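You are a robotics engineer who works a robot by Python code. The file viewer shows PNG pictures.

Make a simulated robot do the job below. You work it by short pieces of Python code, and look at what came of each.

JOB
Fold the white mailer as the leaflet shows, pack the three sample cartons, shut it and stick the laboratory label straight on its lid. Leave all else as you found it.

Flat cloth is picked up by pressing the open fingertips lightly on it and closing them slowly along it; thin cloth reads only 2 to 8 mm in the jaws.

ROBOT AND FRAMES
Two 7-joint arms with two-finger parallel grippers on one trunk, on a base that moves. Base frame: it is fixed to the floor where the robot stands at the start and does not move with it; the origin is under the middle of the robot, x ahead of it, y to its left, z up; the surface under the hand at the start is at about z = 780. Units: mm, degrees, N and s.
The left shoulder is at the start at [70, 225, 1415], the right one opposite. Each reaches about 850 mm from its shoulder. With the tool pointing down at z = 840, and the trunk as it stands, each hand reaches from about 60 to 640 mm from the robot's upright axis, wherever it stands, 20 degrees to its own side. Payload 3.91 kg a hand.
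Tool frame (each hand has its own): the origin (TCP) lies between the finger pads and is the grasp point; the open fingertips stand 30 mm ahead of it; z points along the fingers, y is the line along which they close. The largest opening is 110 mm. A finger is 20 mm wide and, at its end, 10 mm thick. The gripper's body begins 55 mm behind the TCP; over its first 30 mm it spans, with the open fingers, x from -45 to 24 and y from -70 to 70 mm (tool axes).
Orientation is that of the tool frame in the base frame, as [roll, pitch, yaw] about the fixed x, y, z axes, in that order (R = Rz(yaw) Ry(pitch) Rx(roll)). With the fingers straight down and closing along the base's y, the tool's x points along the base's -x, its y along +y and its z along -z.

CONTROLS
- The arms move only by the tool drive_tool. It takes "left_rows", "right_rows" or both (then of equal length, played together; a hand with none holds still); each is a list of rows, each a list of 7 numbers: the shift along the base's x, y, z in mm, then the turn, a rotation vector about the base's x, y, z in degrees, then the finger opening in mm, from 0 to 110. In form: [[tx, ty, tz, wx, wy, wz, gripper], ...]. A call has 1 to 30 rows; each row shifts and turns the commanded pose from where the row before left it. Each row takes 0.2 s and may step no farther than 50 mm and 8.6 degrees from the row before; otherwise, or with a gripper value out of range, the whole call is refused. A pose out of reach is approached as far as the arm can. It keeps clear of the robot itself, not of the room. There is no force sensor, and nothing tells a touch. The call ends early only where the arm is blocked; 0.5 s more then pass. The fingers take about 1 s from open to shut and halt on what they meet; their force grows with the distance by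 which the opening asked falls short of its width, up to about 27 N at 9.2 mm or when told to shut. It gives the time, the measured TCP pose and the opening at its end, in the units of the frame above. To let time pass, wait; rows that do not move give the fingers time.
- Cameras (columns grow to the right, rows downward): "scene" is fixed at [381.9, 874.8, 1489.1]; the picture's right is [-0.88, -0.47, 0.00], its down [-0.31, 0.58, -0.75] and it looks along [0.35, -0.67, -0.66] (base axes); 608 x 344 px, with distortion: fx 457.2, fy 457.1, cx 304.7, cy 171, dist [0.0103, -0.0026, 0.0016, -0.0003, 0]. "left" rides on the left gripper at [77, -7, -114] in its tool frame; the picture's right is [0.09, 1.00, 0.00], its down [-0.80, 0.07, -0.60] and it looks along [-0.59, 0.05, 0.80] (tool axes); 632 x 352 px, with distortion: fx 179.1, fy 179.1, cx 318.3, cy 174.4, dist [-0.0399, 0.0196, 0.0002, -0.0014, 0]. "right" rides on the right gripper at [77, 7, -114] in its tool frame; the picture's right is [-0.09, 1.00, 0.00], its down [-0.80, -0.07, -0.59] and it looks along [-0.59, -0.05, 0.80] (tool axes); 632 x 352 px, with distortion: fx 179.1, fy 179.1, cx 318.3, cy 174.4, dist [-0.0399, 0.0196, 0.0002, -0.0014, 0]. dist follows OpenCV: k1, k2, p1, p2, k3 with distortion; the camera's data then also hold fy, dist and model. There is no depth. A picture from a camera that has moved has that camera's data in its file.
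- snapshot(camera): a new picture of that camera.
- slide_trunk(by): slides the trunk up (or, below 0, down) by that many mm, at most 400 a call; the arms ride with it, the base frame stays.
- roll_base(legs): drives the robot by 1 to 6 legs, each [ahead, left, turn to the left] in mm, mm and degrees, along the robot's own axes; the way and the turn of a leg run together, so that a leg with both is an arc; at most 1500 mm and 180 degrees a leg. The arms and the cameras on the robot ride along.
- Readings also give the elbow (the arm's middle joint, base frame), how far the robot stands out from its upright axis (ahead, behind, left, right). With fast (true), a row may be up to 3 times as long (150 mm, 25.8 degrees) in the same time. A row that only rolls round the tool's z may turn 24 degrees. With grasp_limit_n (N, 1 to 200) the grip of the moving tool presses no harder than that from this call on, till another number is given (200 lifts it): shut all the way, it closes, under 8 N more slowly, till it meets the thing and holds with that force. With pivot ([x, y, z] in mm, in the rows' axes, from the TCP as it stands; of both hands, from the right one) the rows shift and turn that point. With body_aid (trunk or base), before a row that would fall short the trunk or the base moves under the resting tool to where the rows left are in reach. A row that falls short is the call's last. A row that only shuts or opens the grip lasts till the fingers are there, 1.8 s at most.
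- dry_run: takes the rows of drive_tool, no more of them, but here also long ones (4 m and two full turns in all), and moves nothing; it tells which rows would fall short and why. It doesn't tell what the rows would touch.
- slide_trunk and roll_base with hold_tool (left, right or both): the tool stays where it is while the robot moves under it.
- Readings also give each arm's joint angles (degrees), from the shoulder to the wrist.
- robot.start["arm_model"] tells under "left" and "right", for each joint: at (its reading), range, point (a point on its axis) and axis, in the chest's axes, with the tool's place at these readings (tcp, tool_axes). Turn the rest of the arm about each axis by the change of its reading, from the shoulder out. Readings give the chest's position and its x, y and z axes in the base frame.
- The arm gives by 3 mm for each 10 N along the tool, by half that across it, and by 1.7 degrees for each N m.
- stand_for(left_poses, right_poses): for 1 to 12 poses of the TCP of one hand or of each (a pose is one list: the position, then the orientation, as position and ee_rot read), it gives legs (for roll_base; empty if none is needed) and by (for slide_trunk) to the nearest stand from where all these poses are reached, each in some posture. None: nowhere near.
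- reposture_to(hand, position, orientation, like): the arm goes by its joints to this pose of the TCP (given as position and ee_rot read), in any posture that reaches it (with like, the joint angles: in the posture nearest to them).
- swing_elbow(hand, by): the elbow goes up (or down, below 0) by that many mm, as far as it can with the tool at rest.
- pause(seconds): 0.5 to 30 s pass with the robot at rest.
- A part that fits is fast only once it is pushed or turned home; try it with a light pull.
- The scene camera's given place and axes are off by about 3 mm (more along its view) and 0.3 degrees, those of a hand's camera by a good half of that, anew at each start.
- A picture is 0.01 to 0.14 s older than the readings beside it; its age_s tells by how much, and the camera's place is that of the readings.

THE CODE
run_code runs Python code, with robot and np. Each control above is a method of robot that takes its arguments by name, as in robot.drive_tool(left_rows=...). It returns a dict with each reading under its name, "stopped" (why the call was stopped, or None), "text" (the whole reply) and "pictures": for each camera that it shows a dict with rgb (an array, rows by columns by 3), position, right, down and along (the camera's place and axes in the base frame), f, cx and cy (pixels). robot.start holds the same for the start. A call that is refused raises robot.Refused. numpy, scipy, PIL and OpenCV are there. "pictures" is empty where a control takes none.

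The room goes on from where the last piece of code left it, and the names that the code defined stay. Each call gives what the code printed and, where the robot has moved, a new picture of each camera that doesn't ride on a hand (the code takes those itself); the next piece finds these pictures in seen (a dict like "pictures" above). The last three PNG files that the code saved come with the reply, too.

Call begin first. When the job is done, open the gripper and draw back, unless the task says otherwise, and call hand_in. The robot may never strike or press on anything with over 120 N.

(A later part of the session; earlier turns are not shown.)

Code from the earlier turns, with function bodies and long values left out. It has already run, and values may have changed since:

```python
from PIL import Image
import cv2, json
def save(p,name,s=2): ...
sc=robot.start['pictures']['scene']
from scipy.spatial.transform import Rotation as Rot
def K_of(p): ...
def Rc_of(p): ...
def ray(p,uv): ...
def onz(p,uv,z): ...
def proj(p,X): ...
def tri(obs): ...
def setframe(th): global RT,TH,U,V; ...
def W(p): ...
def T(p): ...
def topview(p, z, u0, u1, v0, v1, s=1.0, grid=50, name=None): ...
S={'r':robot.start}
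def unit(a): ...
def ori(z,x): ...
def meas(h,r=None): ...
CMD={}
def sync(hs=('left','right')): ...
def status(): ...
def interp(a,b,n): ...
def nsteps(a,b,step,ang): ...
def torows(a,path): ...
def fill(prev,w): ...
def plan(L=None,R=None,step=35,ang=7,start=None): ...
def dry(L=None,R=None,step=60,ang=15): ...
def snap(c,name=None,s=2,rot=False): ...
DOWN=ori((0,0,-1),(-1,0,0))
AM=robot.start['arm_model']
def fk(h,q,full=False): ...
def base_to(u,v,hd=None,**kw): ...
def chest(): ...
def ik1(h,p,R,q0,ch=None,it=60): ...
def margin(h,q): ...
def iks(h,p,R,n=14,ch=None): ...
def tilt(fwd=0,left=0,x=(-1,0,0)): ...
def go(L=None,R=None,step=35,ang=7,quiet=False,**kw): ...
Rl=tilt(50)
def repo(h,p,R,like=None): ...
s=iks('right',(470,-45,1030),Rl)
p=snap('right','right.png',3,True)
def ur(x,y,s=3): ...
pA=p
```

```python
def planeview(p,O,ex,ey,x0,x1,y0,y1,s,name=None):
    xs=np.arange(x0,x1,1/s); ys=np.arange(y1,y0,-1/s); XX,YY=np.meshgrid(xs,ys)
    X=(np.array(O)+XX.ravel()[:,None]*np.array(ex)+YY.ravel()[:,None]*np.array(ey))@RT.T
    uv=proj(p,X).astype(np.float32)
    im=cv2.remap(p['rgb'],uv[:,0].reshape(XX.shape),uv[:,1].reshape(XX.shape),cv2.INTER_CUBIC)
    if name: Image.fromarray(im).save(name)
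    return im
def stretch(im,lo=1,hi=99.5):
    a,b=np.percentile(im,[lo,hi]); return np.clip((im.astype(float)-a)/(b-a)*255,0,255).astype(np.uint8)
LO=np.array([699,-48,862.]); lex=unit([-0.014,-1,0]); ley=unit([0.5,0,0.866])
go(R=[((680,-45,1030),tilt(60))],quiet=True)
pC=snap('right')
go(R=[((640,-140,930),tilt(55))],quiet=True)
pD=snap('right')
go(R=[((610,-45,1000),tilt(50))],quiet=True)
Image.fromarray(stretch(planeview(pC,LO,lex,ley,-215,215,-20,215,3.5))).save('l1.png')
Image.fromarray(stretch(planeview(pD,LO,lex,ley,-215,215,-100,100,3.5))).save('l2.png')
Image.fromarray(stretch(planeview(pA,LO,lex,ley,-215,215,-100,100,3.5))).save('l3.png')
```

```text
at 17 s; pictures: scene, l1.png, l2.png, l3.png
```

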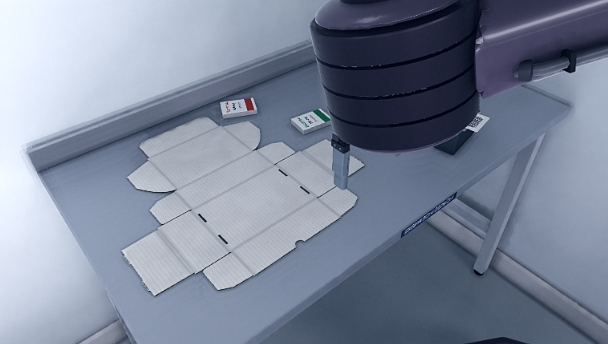

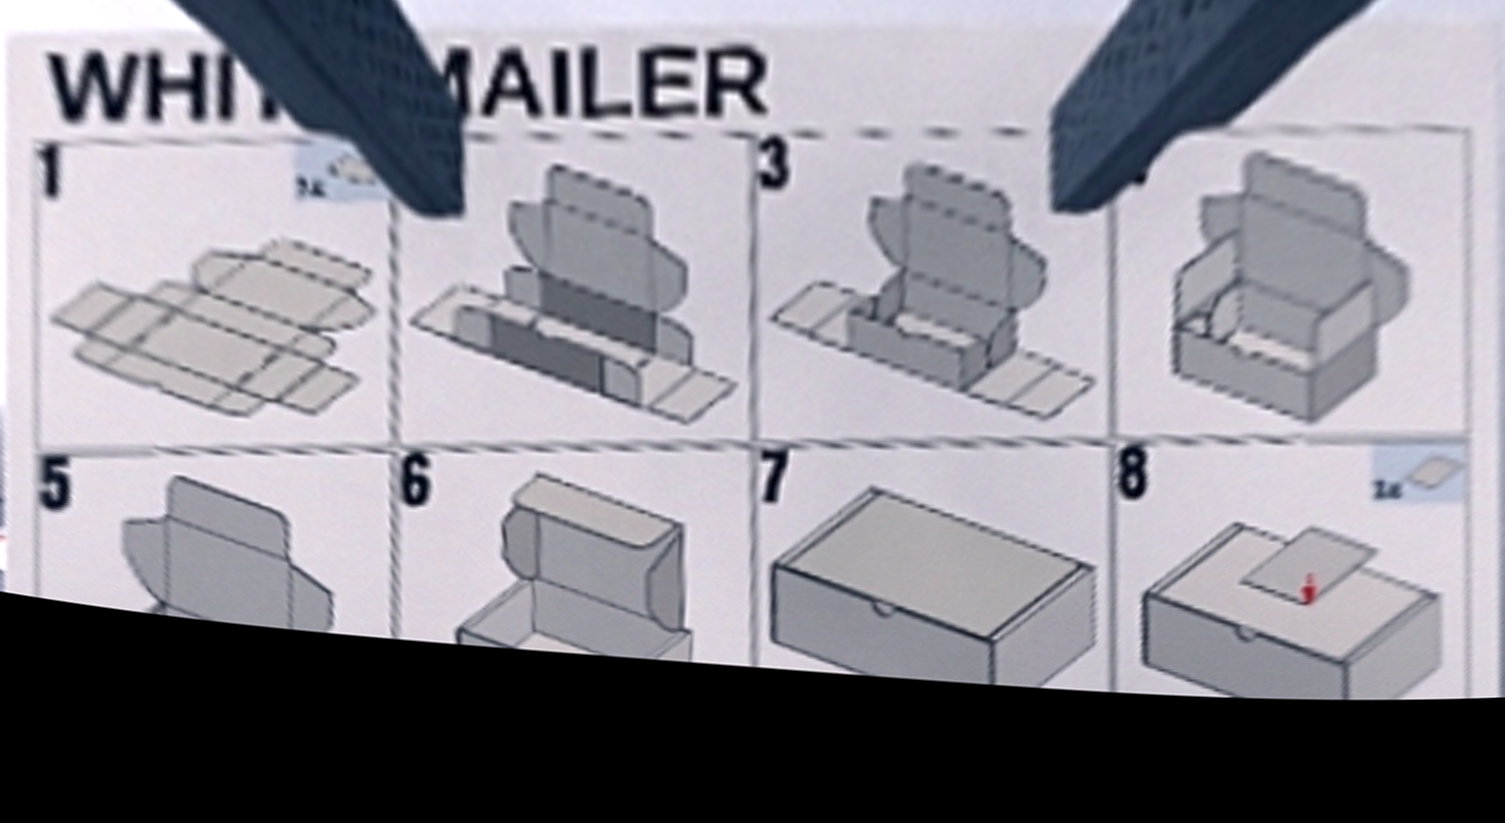

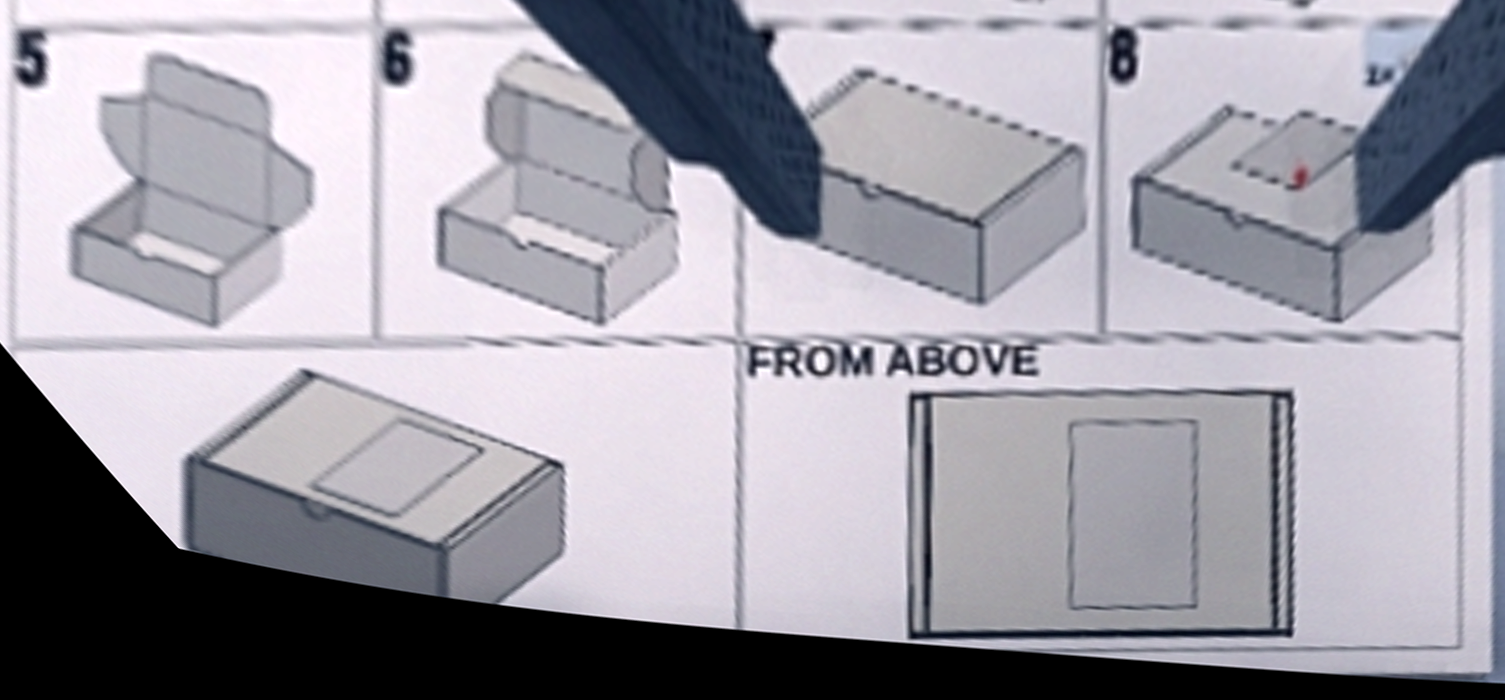

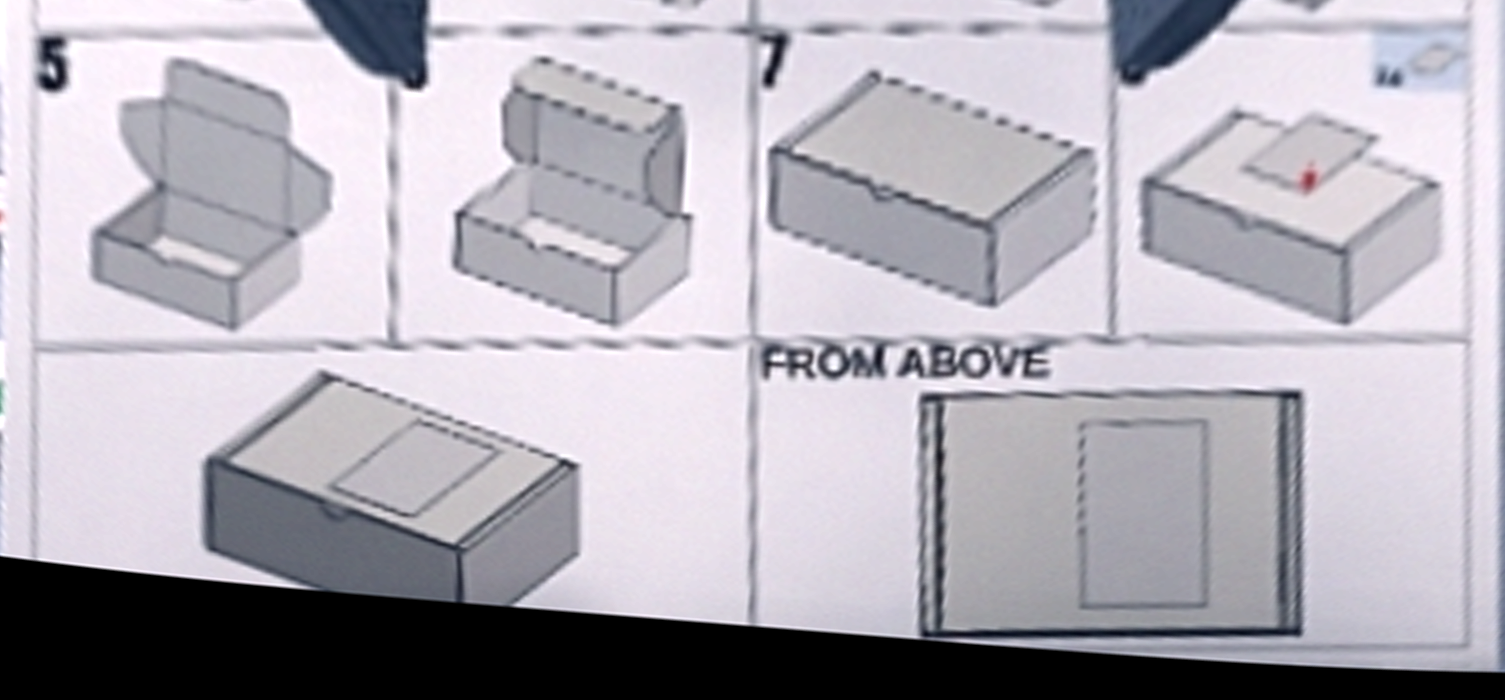

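```python
go(R=[((470,20,1000),tilt(20))],quiet=True)
pL1=snap('right','r1.png',3,True)
go(R=[((480,60,1200),tilt(55))],quiet=True)
s=iks('left',(400,520,1050),tilt(30)); print(s[:3])
repo('left',(400,520,1050),tilt(30),s[0][1])
base_to(170,250)
go(R=[((800,60,1200),tilt(45))])
pT=snap('right','r2.png',3,True)
```

```text
[(15.397280683162109, array([-16.9,  49.6,   0.5, 128.6, -61.2, -53.1,  95.9])), (13.883832085513546, array([ 34.9,  80.4, -64.7, 130.1, -42.5, -42.7, 117.3])), (11.022613546473679, array([-17.3,  18.2,  16. , 127.5, -73. , -65. ,  73.7]))]
left p [ 399.9  520.  1050. ] err [-0.1 -0.   0. ] rot [-0.1  0.1  0.1] z [0.5, -0.0, -0.87] x [-0.87, -0.0, -0.5] o 110.0 
   q [-17.7, 49.2, 1.2, 129.1, -61.0, -53.3, 95.6] elb [  29.9  699.3 1223.8]
right p [ 477.5   60.1 1199.5] err [-2.5  0.1 -0.5] rot [-0.1  0.1 -0.2] z [0.82, -0.0, -0.58] x [-0.58, -0.0, -0.82] o 109.7 
   q [-5.5, 33.9, -11.0, 138.4, -18.9, -71.6, 52.8] elb [  57.3 -139.8 1159. ]
t 23.5 stopped None chest [   0.3  251.6 1413.5]
base [169.8 256.6] -20.5 None
left p [ 572.1  528.4 1050. ] err [-0.6  0.3  0. ] rot [0. 0. 0.] z [0.5, 0.0, -0.87] x [-0.87, -0.01, -0.5] o 110.0 
   q [-18.0, 49.3, 1.3, 129.4, -60.9, -53.3, 95.6] elb [ 198.9  706.4 1221.8]
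right p [ 799.9   59.1 1199.1] err [-0.1 -0.9 -0.9] rot [-0.3 -0.1 -0.3] z [0.71, -0.01, -0.71] x [-0.71, -0.0, -0.71] o 109.7 
   q [22.0, 7.1, -2.5, 105.6, -32.1, -80.5, 37.0] elb [ 375.6   -6.6 1147.6]
t 27.9 stopped None chest [ 176.1  256.  1413.9]
at 28 s; pictures: scene, r1.png, r2.png
```

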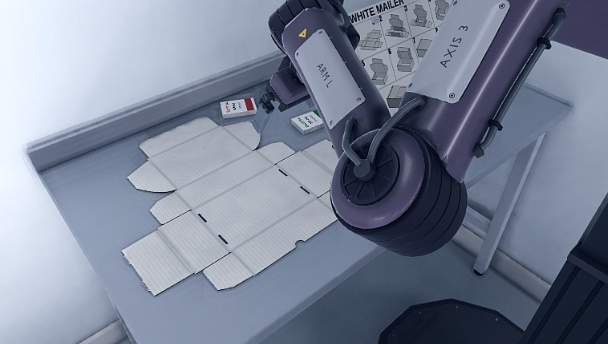

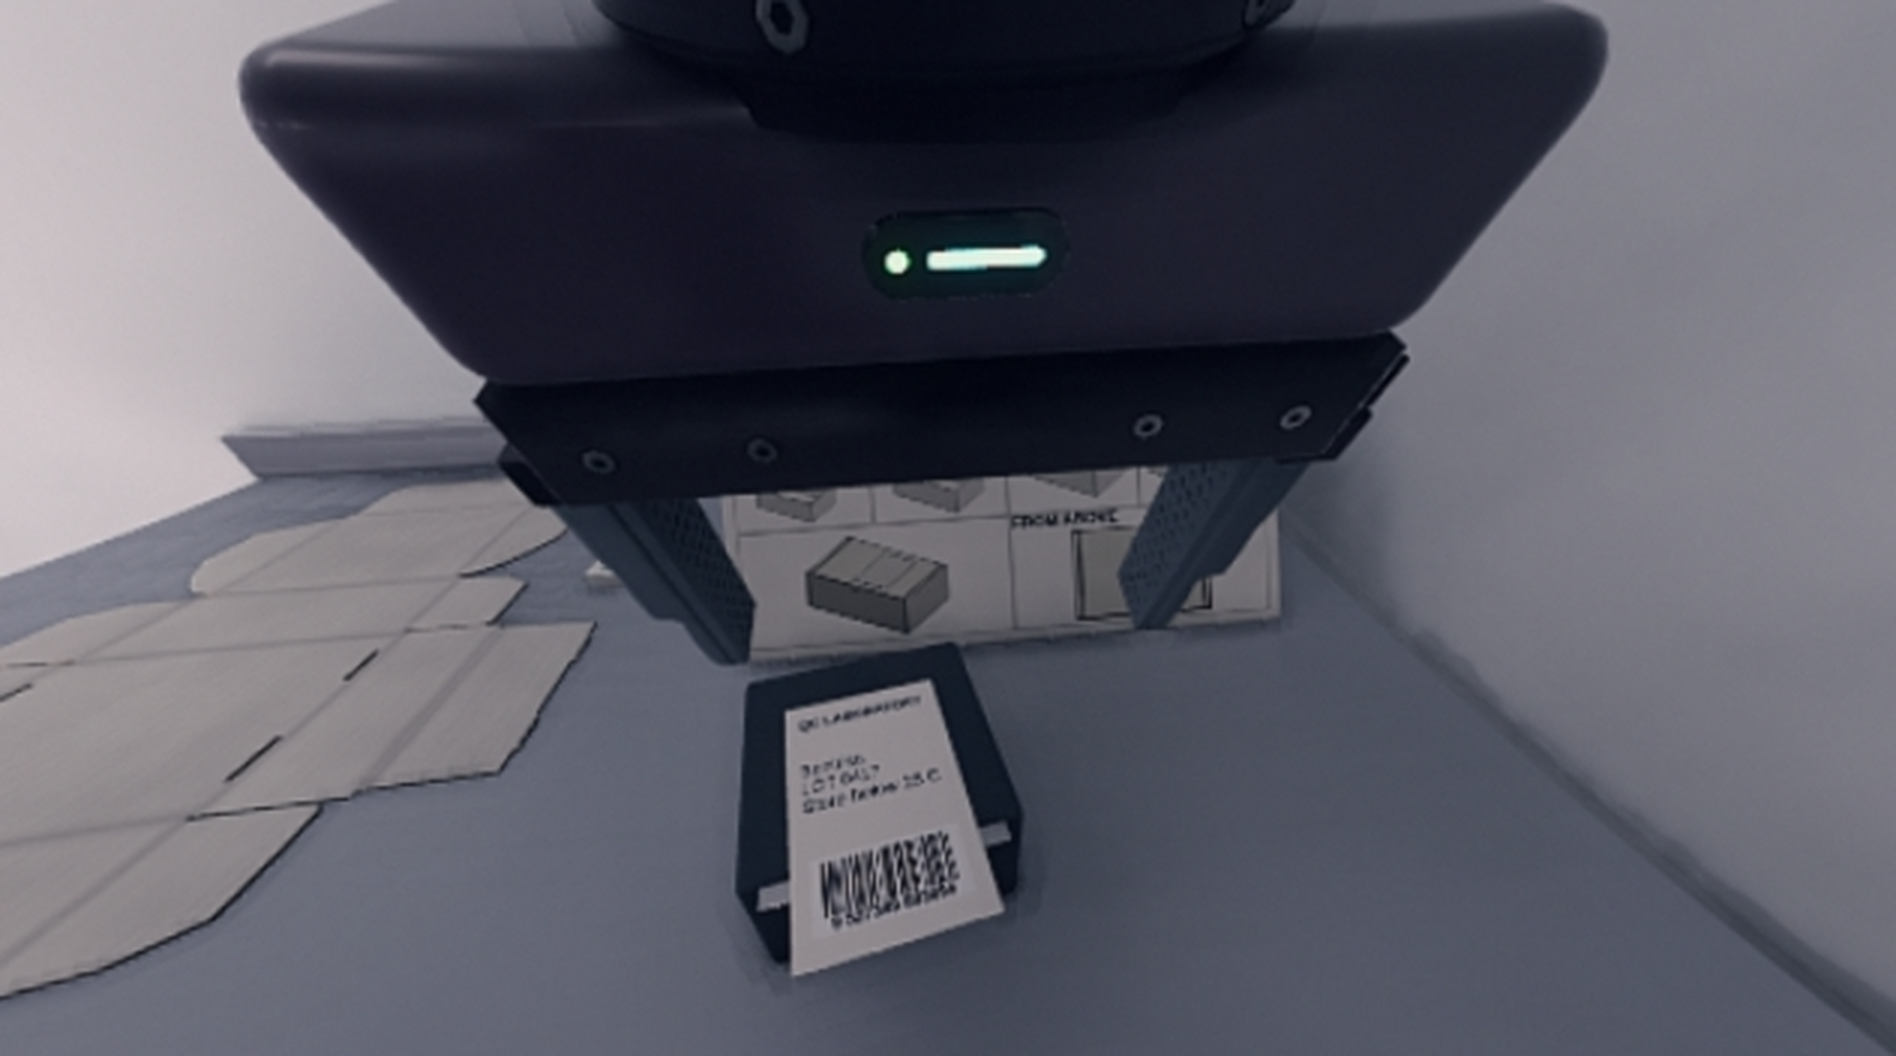

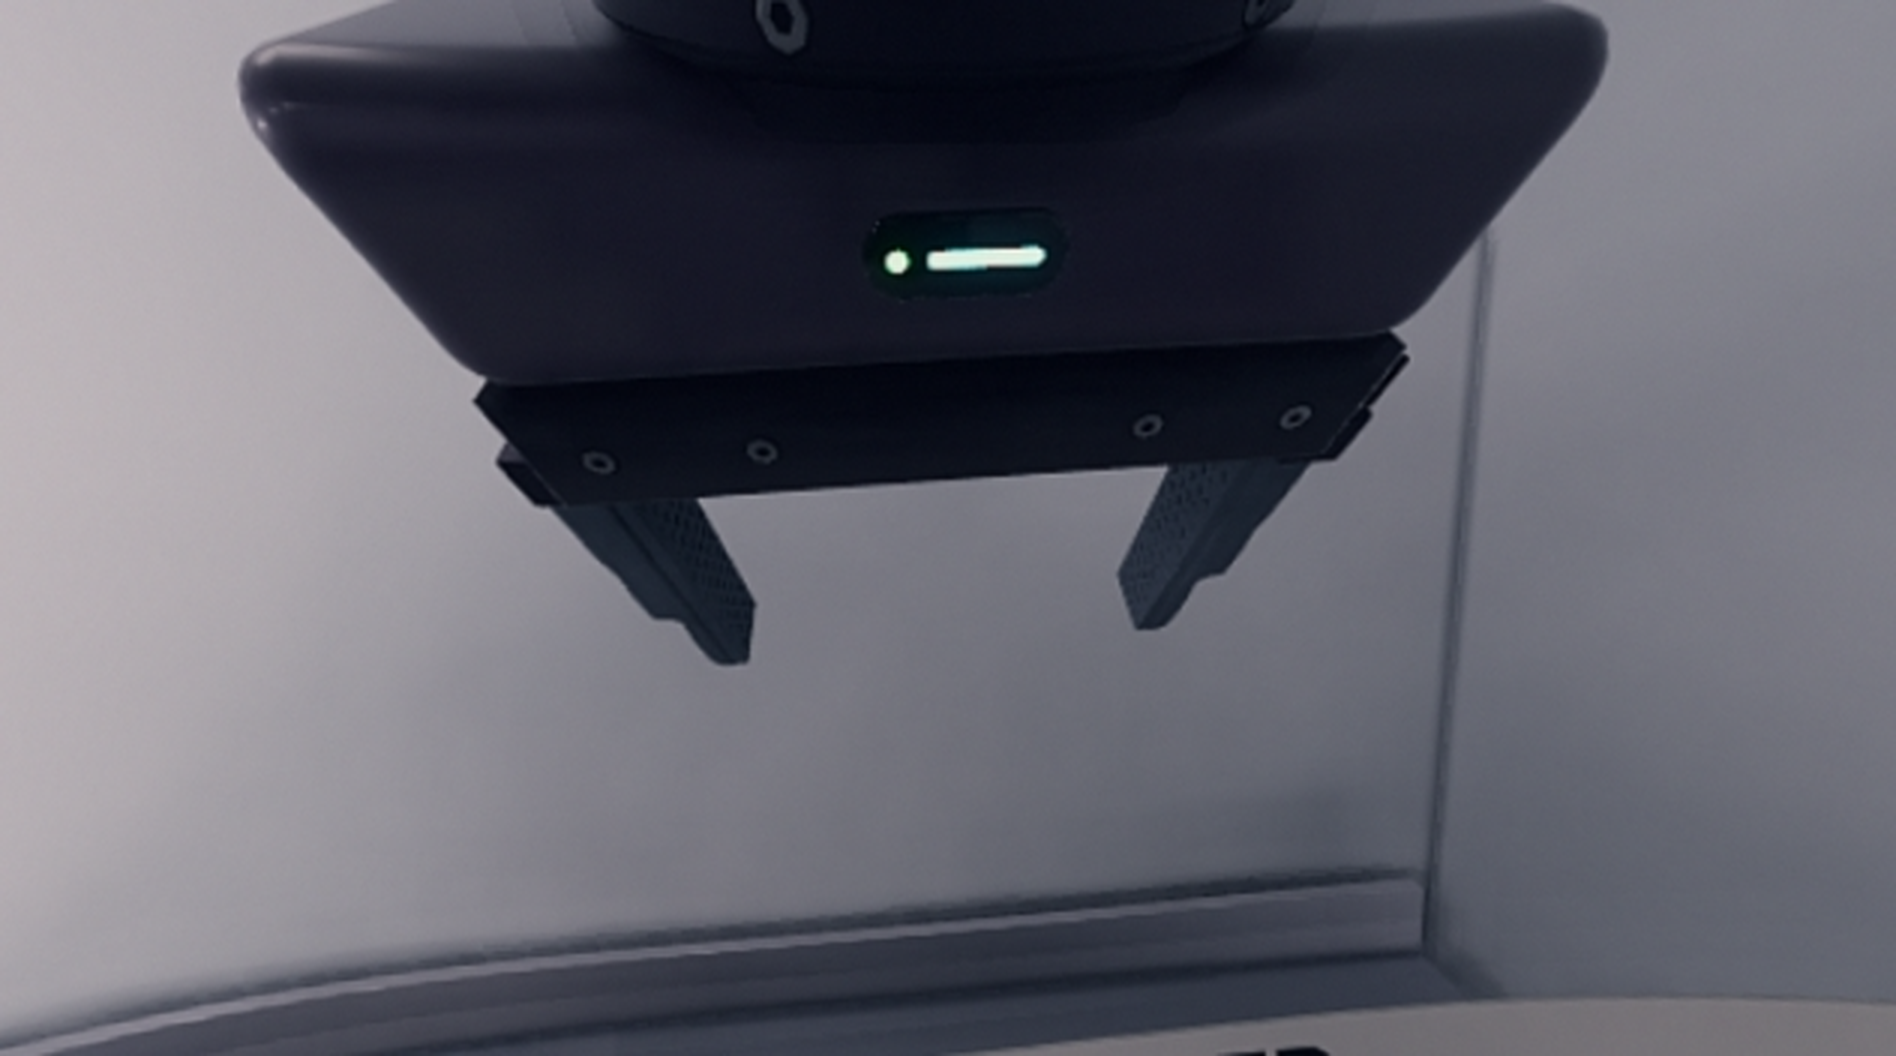

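```python
Rv=ori((0.5,-0.3,-0.8),(-0.8,0.3,-0.5))
dry(L=[((500,650,1050),)],R=[((760,300,1180),tilt(50)),((850,290,1000),Rv)])
dry(L=[((500,650,1050),),((860,300,1000),Rv)])
```

```text
right hand would fall short: row 9 (row 9: the arm would meet the robot's body; short by 3.0 mm and 0.0 degrees; the last pose is in reach with the trunk moved by -150.0 mm; with body_aid the robot looks for a place from which the rows are in reach)
every row is in reach
at 28 s; pictures: scene
```

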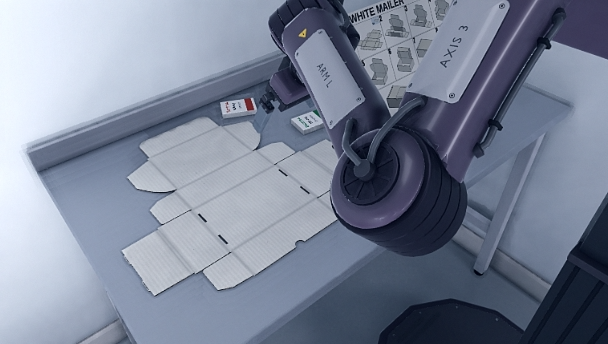

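```python
go(R=[((620,20,1170),tilt(55))],quiet=True)
Rv=ori((0.4,-0.4,-0.8),(-0.6,0.6,-0.5))
go(L=[((880,290,980),Rv)])
pV=snap('left','l1.png',3,True)
```

```text
left p [877.9 289.1 977.6] err [-2.1 -0.9 -2.4] rot [ 0.  -0.1  0.1] z [0.41, -0.41, -0.82] x [-0.58, 0.58, -0.58] o 110.0 
   q [54.3, 3.1, -39.3, 29.5, -42.9, -24.9, 25.6] elb [ 495.4  485.  1249.6]
right p [ 618.5   17.9 1168.8] err [-1.5 -2.1 -1.2] rot [-0.1 -0.1 -0.4] z [0.82, -0.01, -0.57] x [-0.57, 0.0, -0.82] o 109.7 
   q [-26.5, 27.6, 4.1, 142.5, -14.7, -59.3, 39.8] elb [ 142.5 -110.8 1167.1]
t 34.2 stopped None chest [ 176.3  254.5 1413.4]
at 34 s; pictures: scene, l1.png
```

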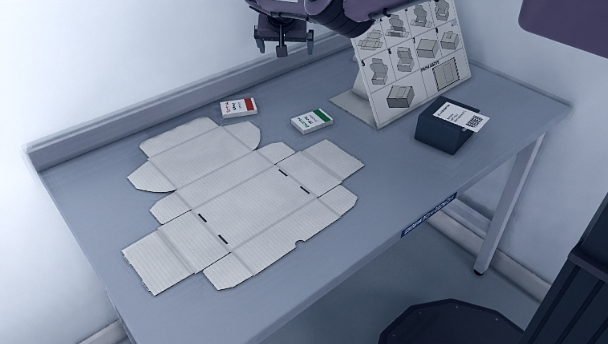

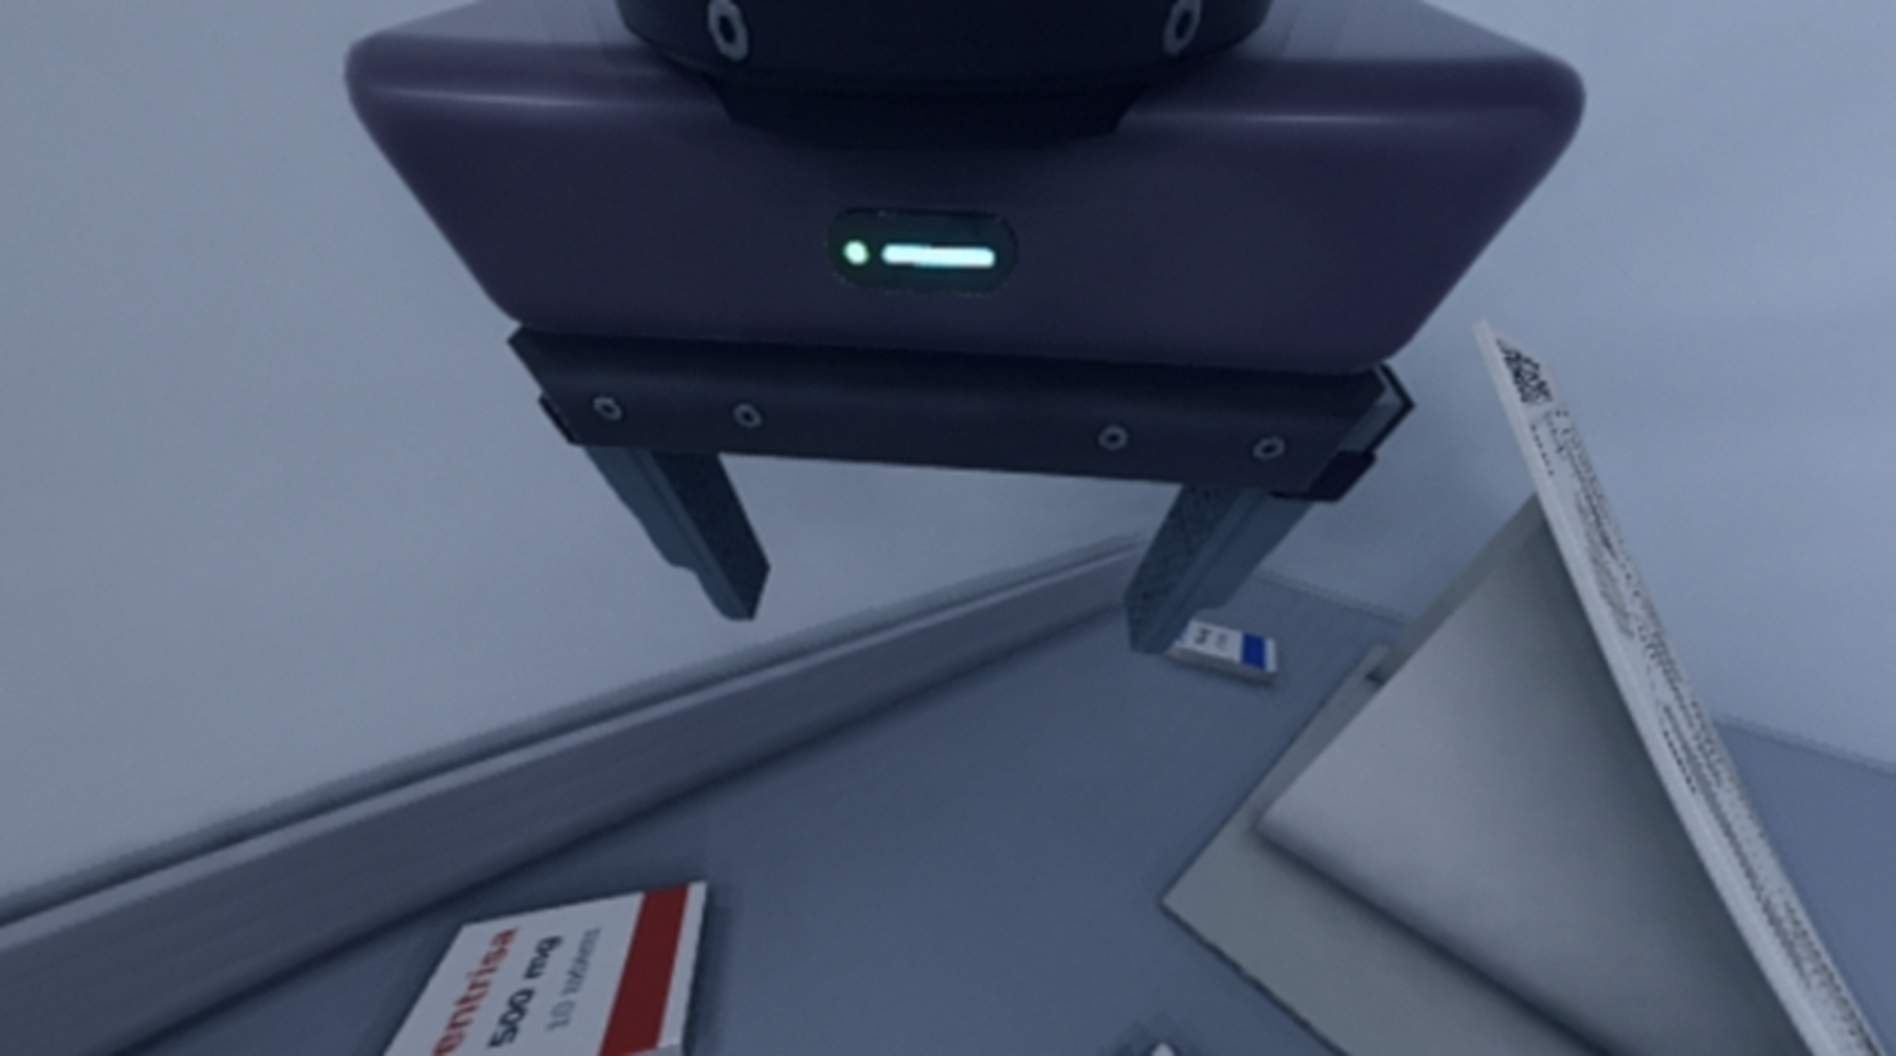

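```python
print(T(onz(pV,[ur(1275,642),ur(1278,672),ur(1192,620),ur(1172,645)],798)))
print(T(onz(pV,[ur(1162,903),ur(1380,648),ur(1125,603),ur(500,900)],781)))
go(L=[((760,400,1000),tilt(20))],quiet=True)
go(L=[((800,400,930),tilt(0))],quiet=True)
pM1=snap('left','l1.png',3,True)
go(L=[((640,420,900),tilt(0))],quiet=True)
pM2=snap('left','l2.png',3,True)
topview(pM2,783,400,900,200,900,2,50,'top.png');
```

```text
[[ 896.2 -139.4  798. ]
 [ 876.4  -85.6  798. ]
 [ 963.3 -118.4  798. ]
 [ 951.9  -55.2  798. ]]
[[ 844.3  162.   781. ]
 [ 835.1 -252.5  781. ]
 [1041.2 -132.6  781. ]
 [1039.6  405.1  781. ]]
at 39 s; pictures: scene, l1.png, l2.png, top.png
```

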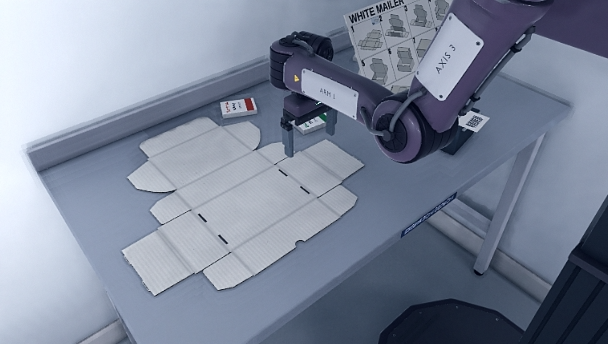

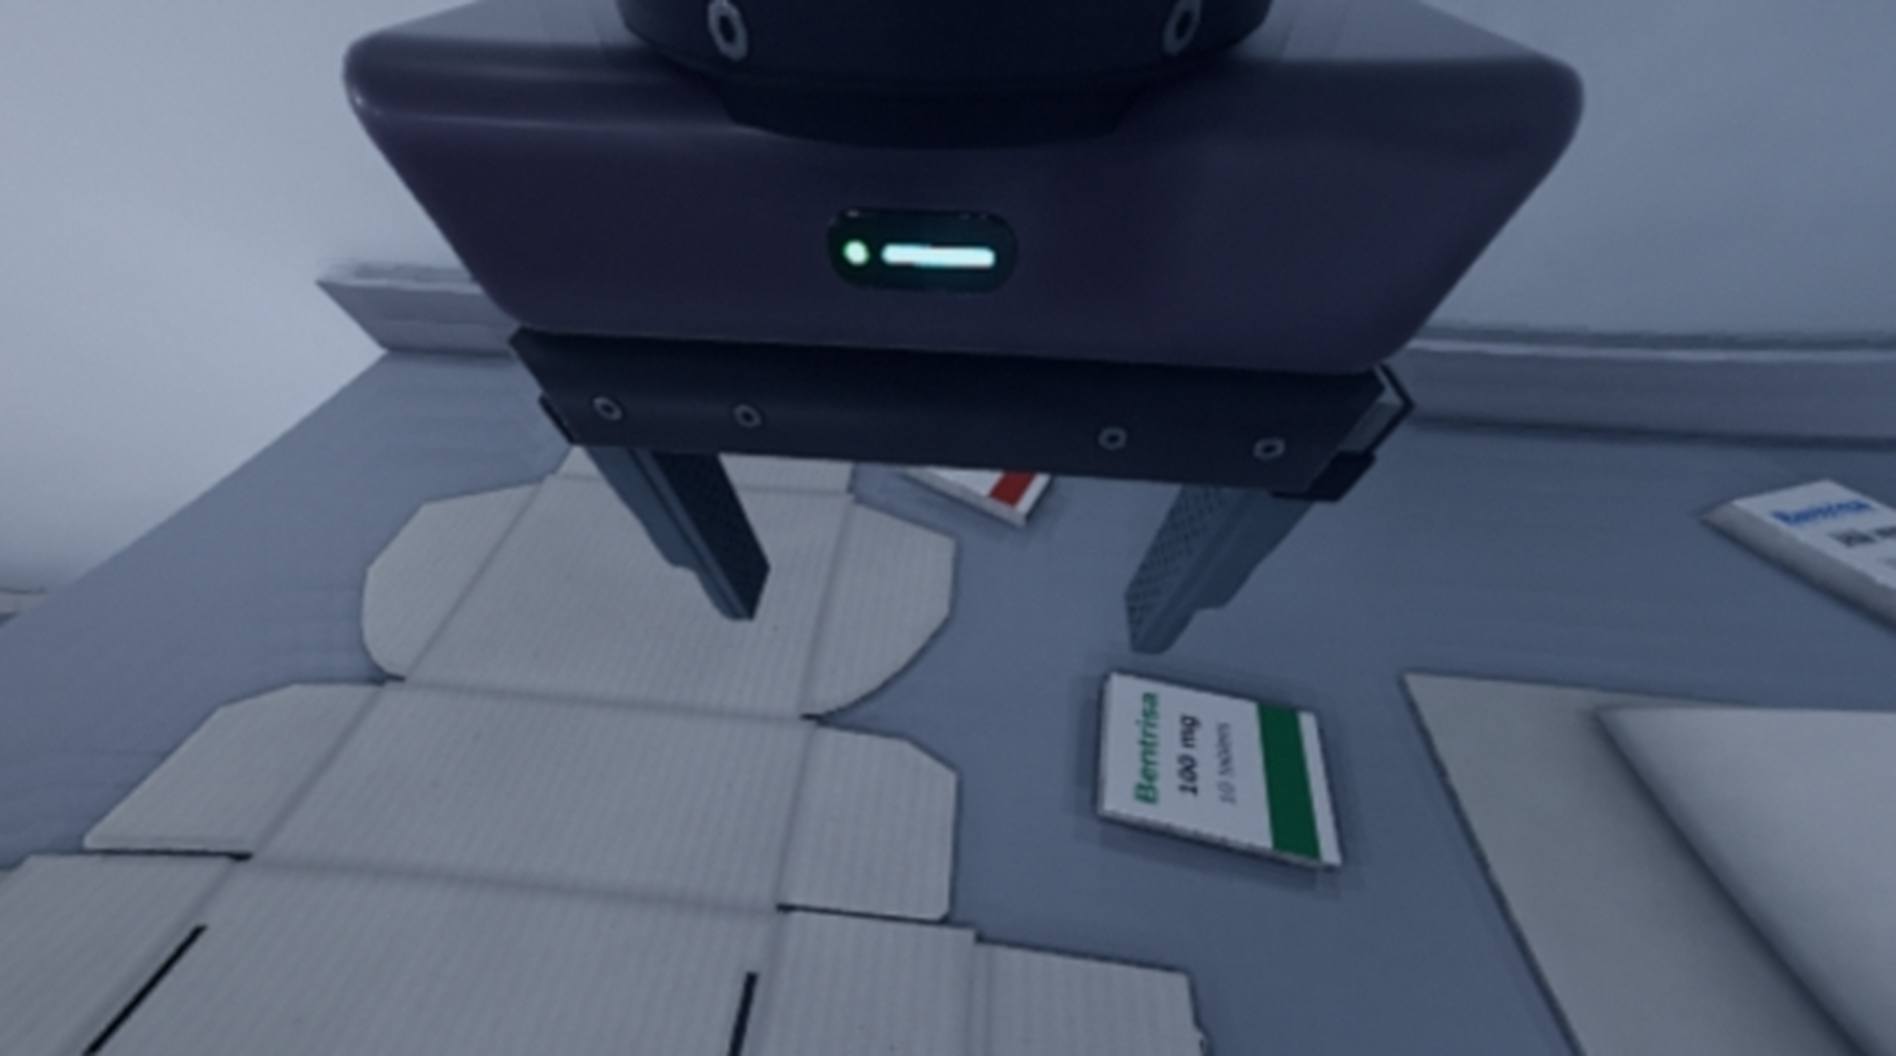

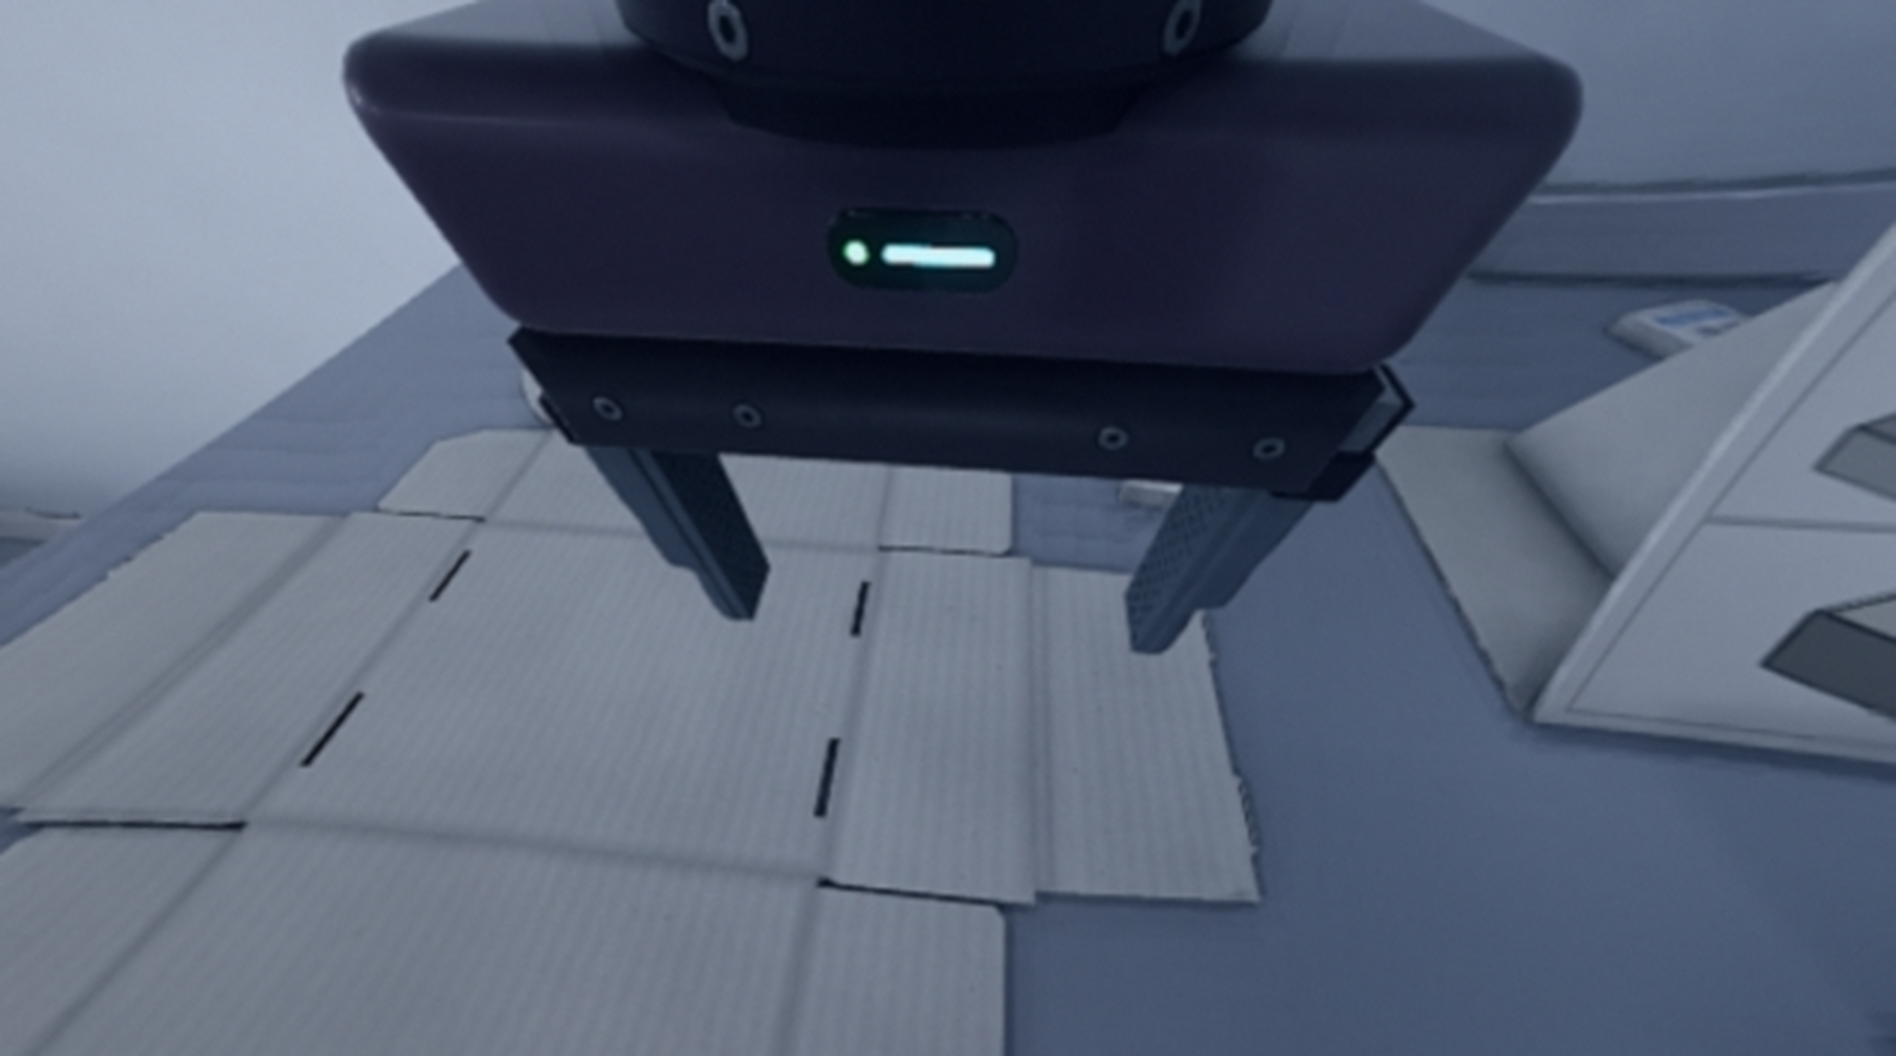

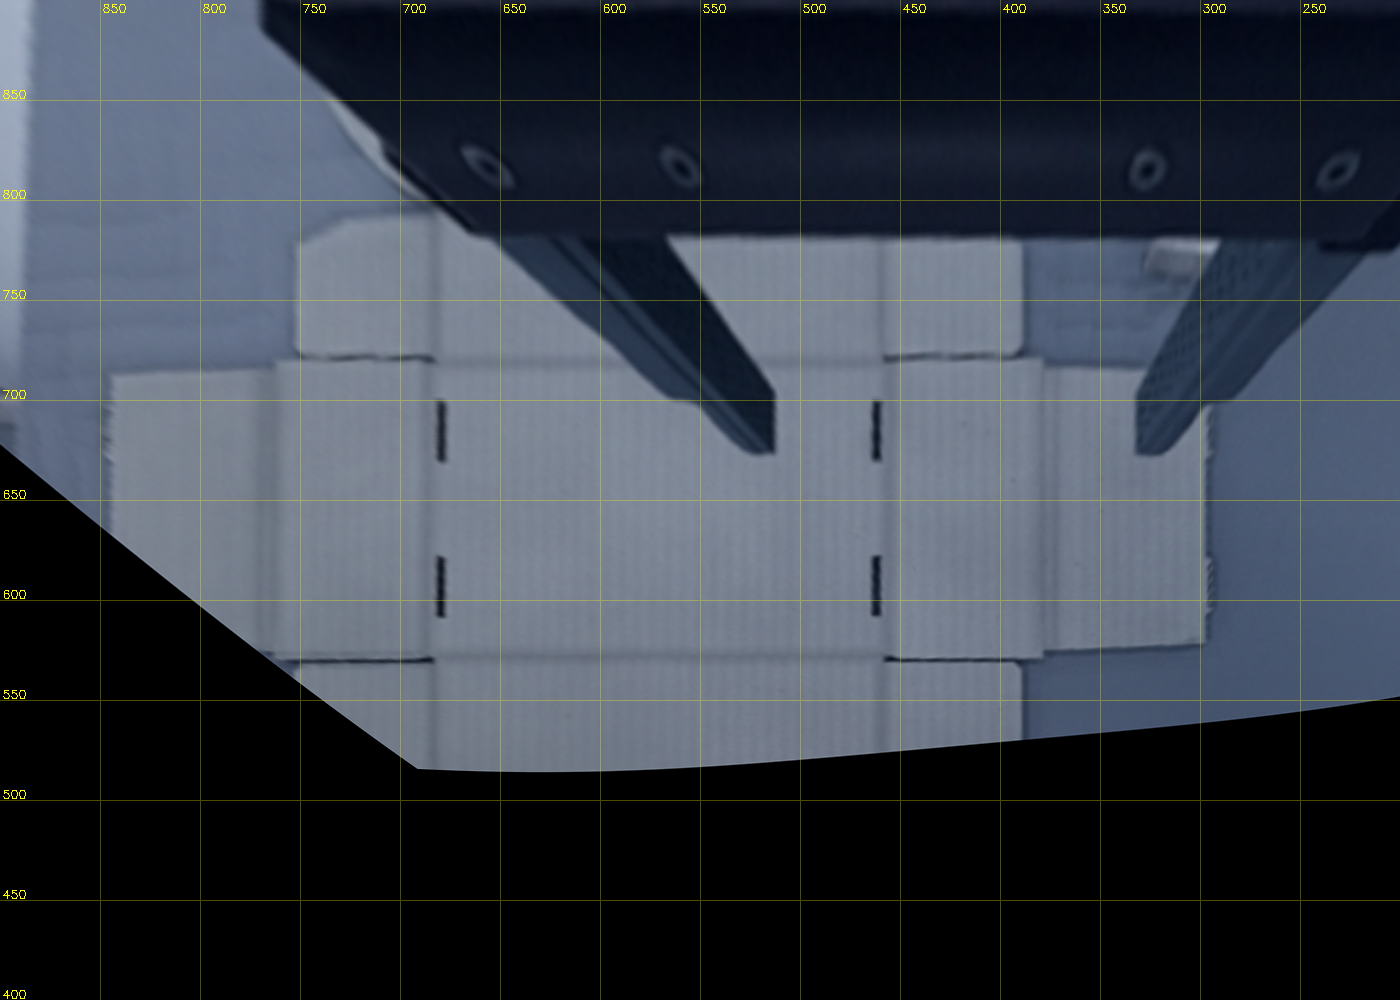

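```python
go(L=[((600,430,980),tilt(0),0)],R=[((590,40,1050),tilt(30),0)],quiet=True)
base_to(170,560)
go(L=[((620,740,930),tilt(0),0)],R=[((560,400,930),tilt(0),0)])
snap('left','l1.png',2,True);snap('right','r1.png',2,True);
```

```text
base [175.3 555.9] -20.9 None
left p [621.1 743.3 927.8] err [ 1.1  3.3 -2.2] rot [-0.1  0.1  0.2] z [-0.0, -0.0, -1.0] x [-1.0, -0.0, 0.0] o 0.2 
   q [65.4, 39.3, -97.9, 87.9, -65.2, -18.0, 136.2] elb [ 466.6  957.2 1310.7]
right p [560.4 402.9 930.5] err [0.4 2.9 0.5] rot [-0.1 -0.2  0.2] z [0.0, -0.0, -1.0] x [-1.0, -0.0, -0.0] o 0.2 
   q [-9.9, -2.0, -2.7, 103.8, -36.4, -94.4, 38.4] elb [ 213.6  344.3 1115.8]
t 47.6 stopped None chest [ 180.5  559.  1414.2]
at 48 s; pictures: scene, l1.png, r1.png
```

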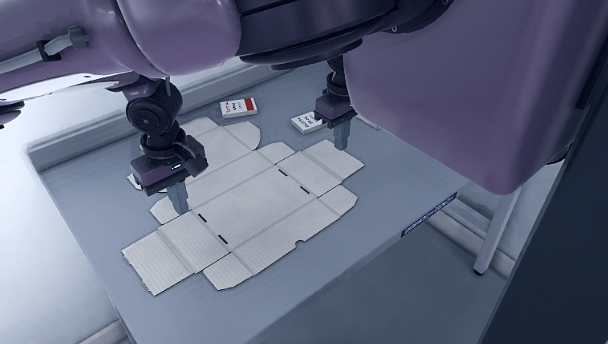

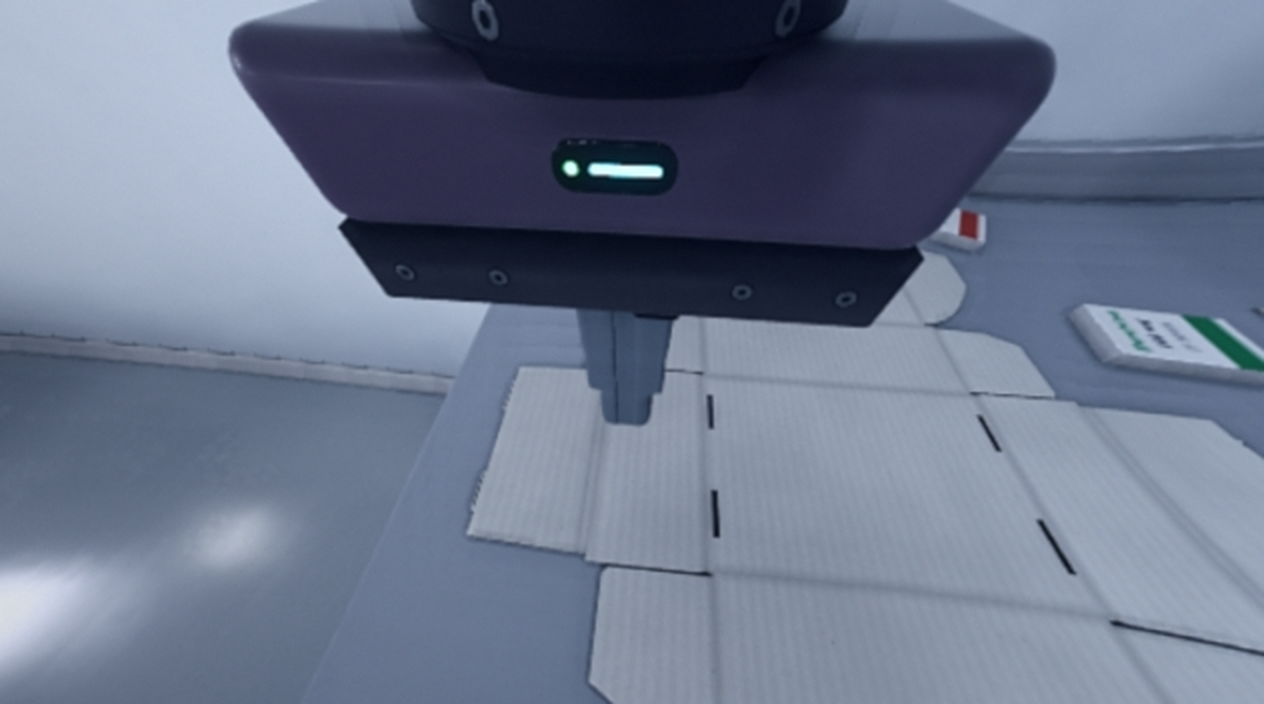

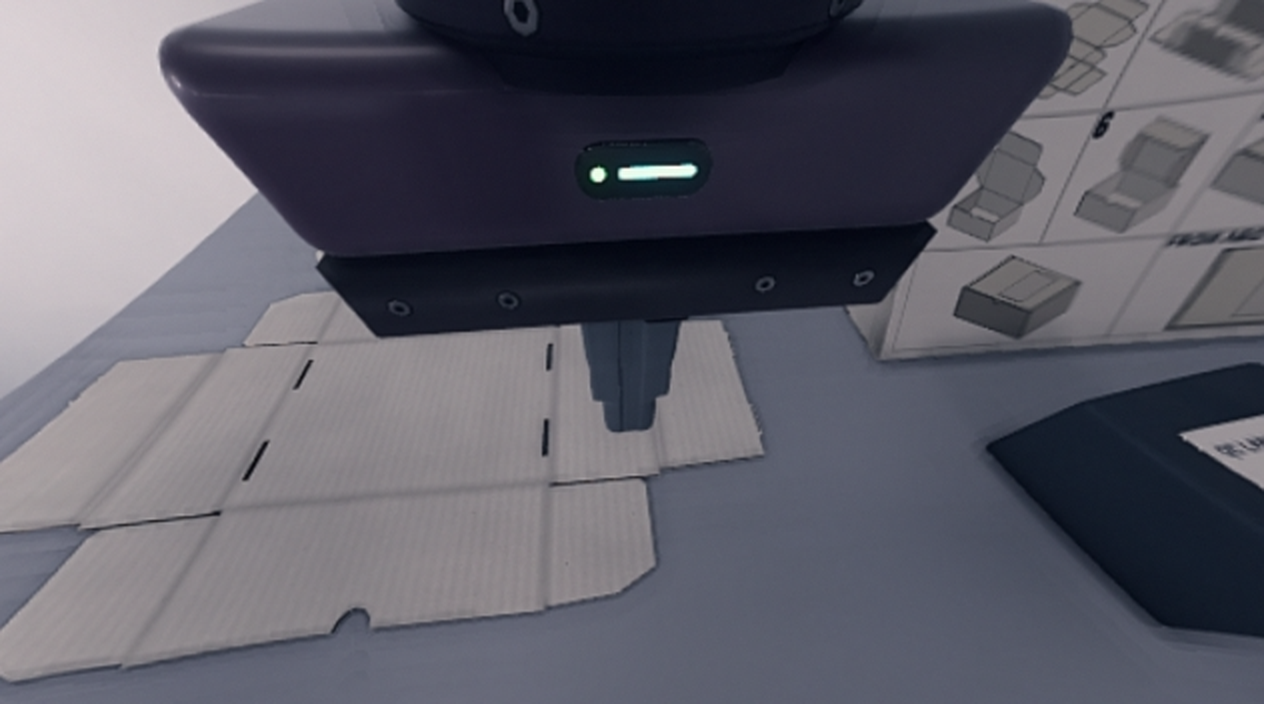

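```python
sync()
def tp(tip,R,o=None):  # pose from fingertip-centre place
    return (np.array(tip,float)-30*R[:,2],R,o)
def tip(h):
    p,R,o=meas(h); return p+30*R[:,2]
go(L=[tp((690,660,795),DOWN)],R=[tp((465,510,795),DOWN)],quiet=True)
sync()
go(L=[tp((690,660,787),DOWN)],R=[tp((465,510,785),DOWN)])
for k in range(7):
    go(L=[(CMD['left'][0]+[0,0,-1.2],)],R=[(CMD['right'][0]+[0,0,-1.2],)],quiet=True)
    print(CMD['left'][0][2]-30,tip('left'),CMD['right'][0][2]-30,tip('right'))
```

```text
left p [688.5 660.1 817.4] err [-1.5  0.1  0.4] rot [-0.1  0.2 -0.2] z [-0.0, -0.0, -1.0] x [-1.0, 0.0, 0.0] o 0.2 
   q [57.3, 6.1, -102.2, 37.0, -54.8, -7.8, 121.7] elb [ 493.3  798.  1249.3]
right p [463.5 511.9 816.2] err [-1.5  1.9  1.2] rot [-0.   0.2  0.1] z [-0.0, -0.0, -1.0] x [-1.0, -0.0, 0.0] o 0.2 
   q [-7.9, 13.2, -40.2, 89.5, -18.1, -74.2, 59.0] elb [ 216.5  275.7 1121.5]
t 50.9 stopped None chest [ 180.3  558.4 1414.1]
785.8 [687.4 660.6 786.5] 783.8 [465.5 511.9 784.9]
784.5999999999999 [688.6 660.  785.4] 782.5999999999999 [465.5 513.2 783. ]
783.3999999999999 [688.6 660.5 782.6] 781.3999999999999 [463.8 513.2 782.4]
782.1999999999998 [688.3 660.5 782.2] 780.1999999999998 [465.8 513.6 780.3]
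780.9999999999998 [688.4 660.6 782.2] 778.9999999999998 [463.8 513.3 781.4]
779.7999999999997 [688.4 660.6 782.1] 777.7999999999997 [464.3 513.  780.9]
778.5999999999997 [688.4 660.5 782.1] 776.5999999999997 [464.3 513.  780.9]
at 55 s; pictures: scene
```

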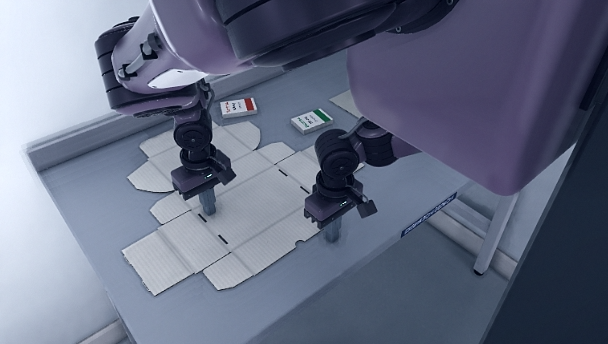

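```python
ZT=780.5
def ep(e,R,off,o=None):  # pose such that tool-frame point off lies at e
    return (np.array(e,float)-R@np.array(off,float),R,o)
def pt(h,off):
    p,R,o=meas(h); return p+R@np.array(off,float)
go(L=[tp((690,660,800),DOWN),tp((690,580,800),DOWN,110)],R=[tp((465,510,790),DOWN)],quiet=True)
go(L=[tp((690,580,790),DOWN,110)],R=[ep((482,535,786),tilt(-5),(-10,0,30))],quiet=True)
go(L=[tp((690,580,776.5),DOWN,110)],R=[ep((488,535,779),tilt(-5),(-10,0,30))],step=5)
print(pt('right',(-10,0,30)))
p=snap('right','r1.png',3,True);
topview(p,782,430,600,440,680,5,10,'top.png');
```

```text
left p [686.7 583.1 812.8] err [-3.3  3.1  6.3] rot [-0.  -0.1 -0.2] z [0.0, -0.0, -1.0] x [-1.0, 0.0, -0.0] o 109.9 
   q [41.0, -5.5, -47.0, 25.1, -42.5, -50.6, 76.3] elb [ 452.9  740.2 1201.1]
right p [481.9 539.4 810. ] err [1.2 4.4 0.2] rot [-0. -0.  0.] z [-0.09, -0.0, -1.0] x [-1.0, 0.0, 0.09] o 0.2 
   q [-4.2, 4.7, -35.8, 80.7, -20.7, -77.8, 56.0] elb [ 240.8  319.  1110.5]
t 60.4 stopped None chest [ 176.2  557.9 1414.8]
[489.2 539.4 779.2]
at 60 s; pictures: scene, r1.png, top.png
```

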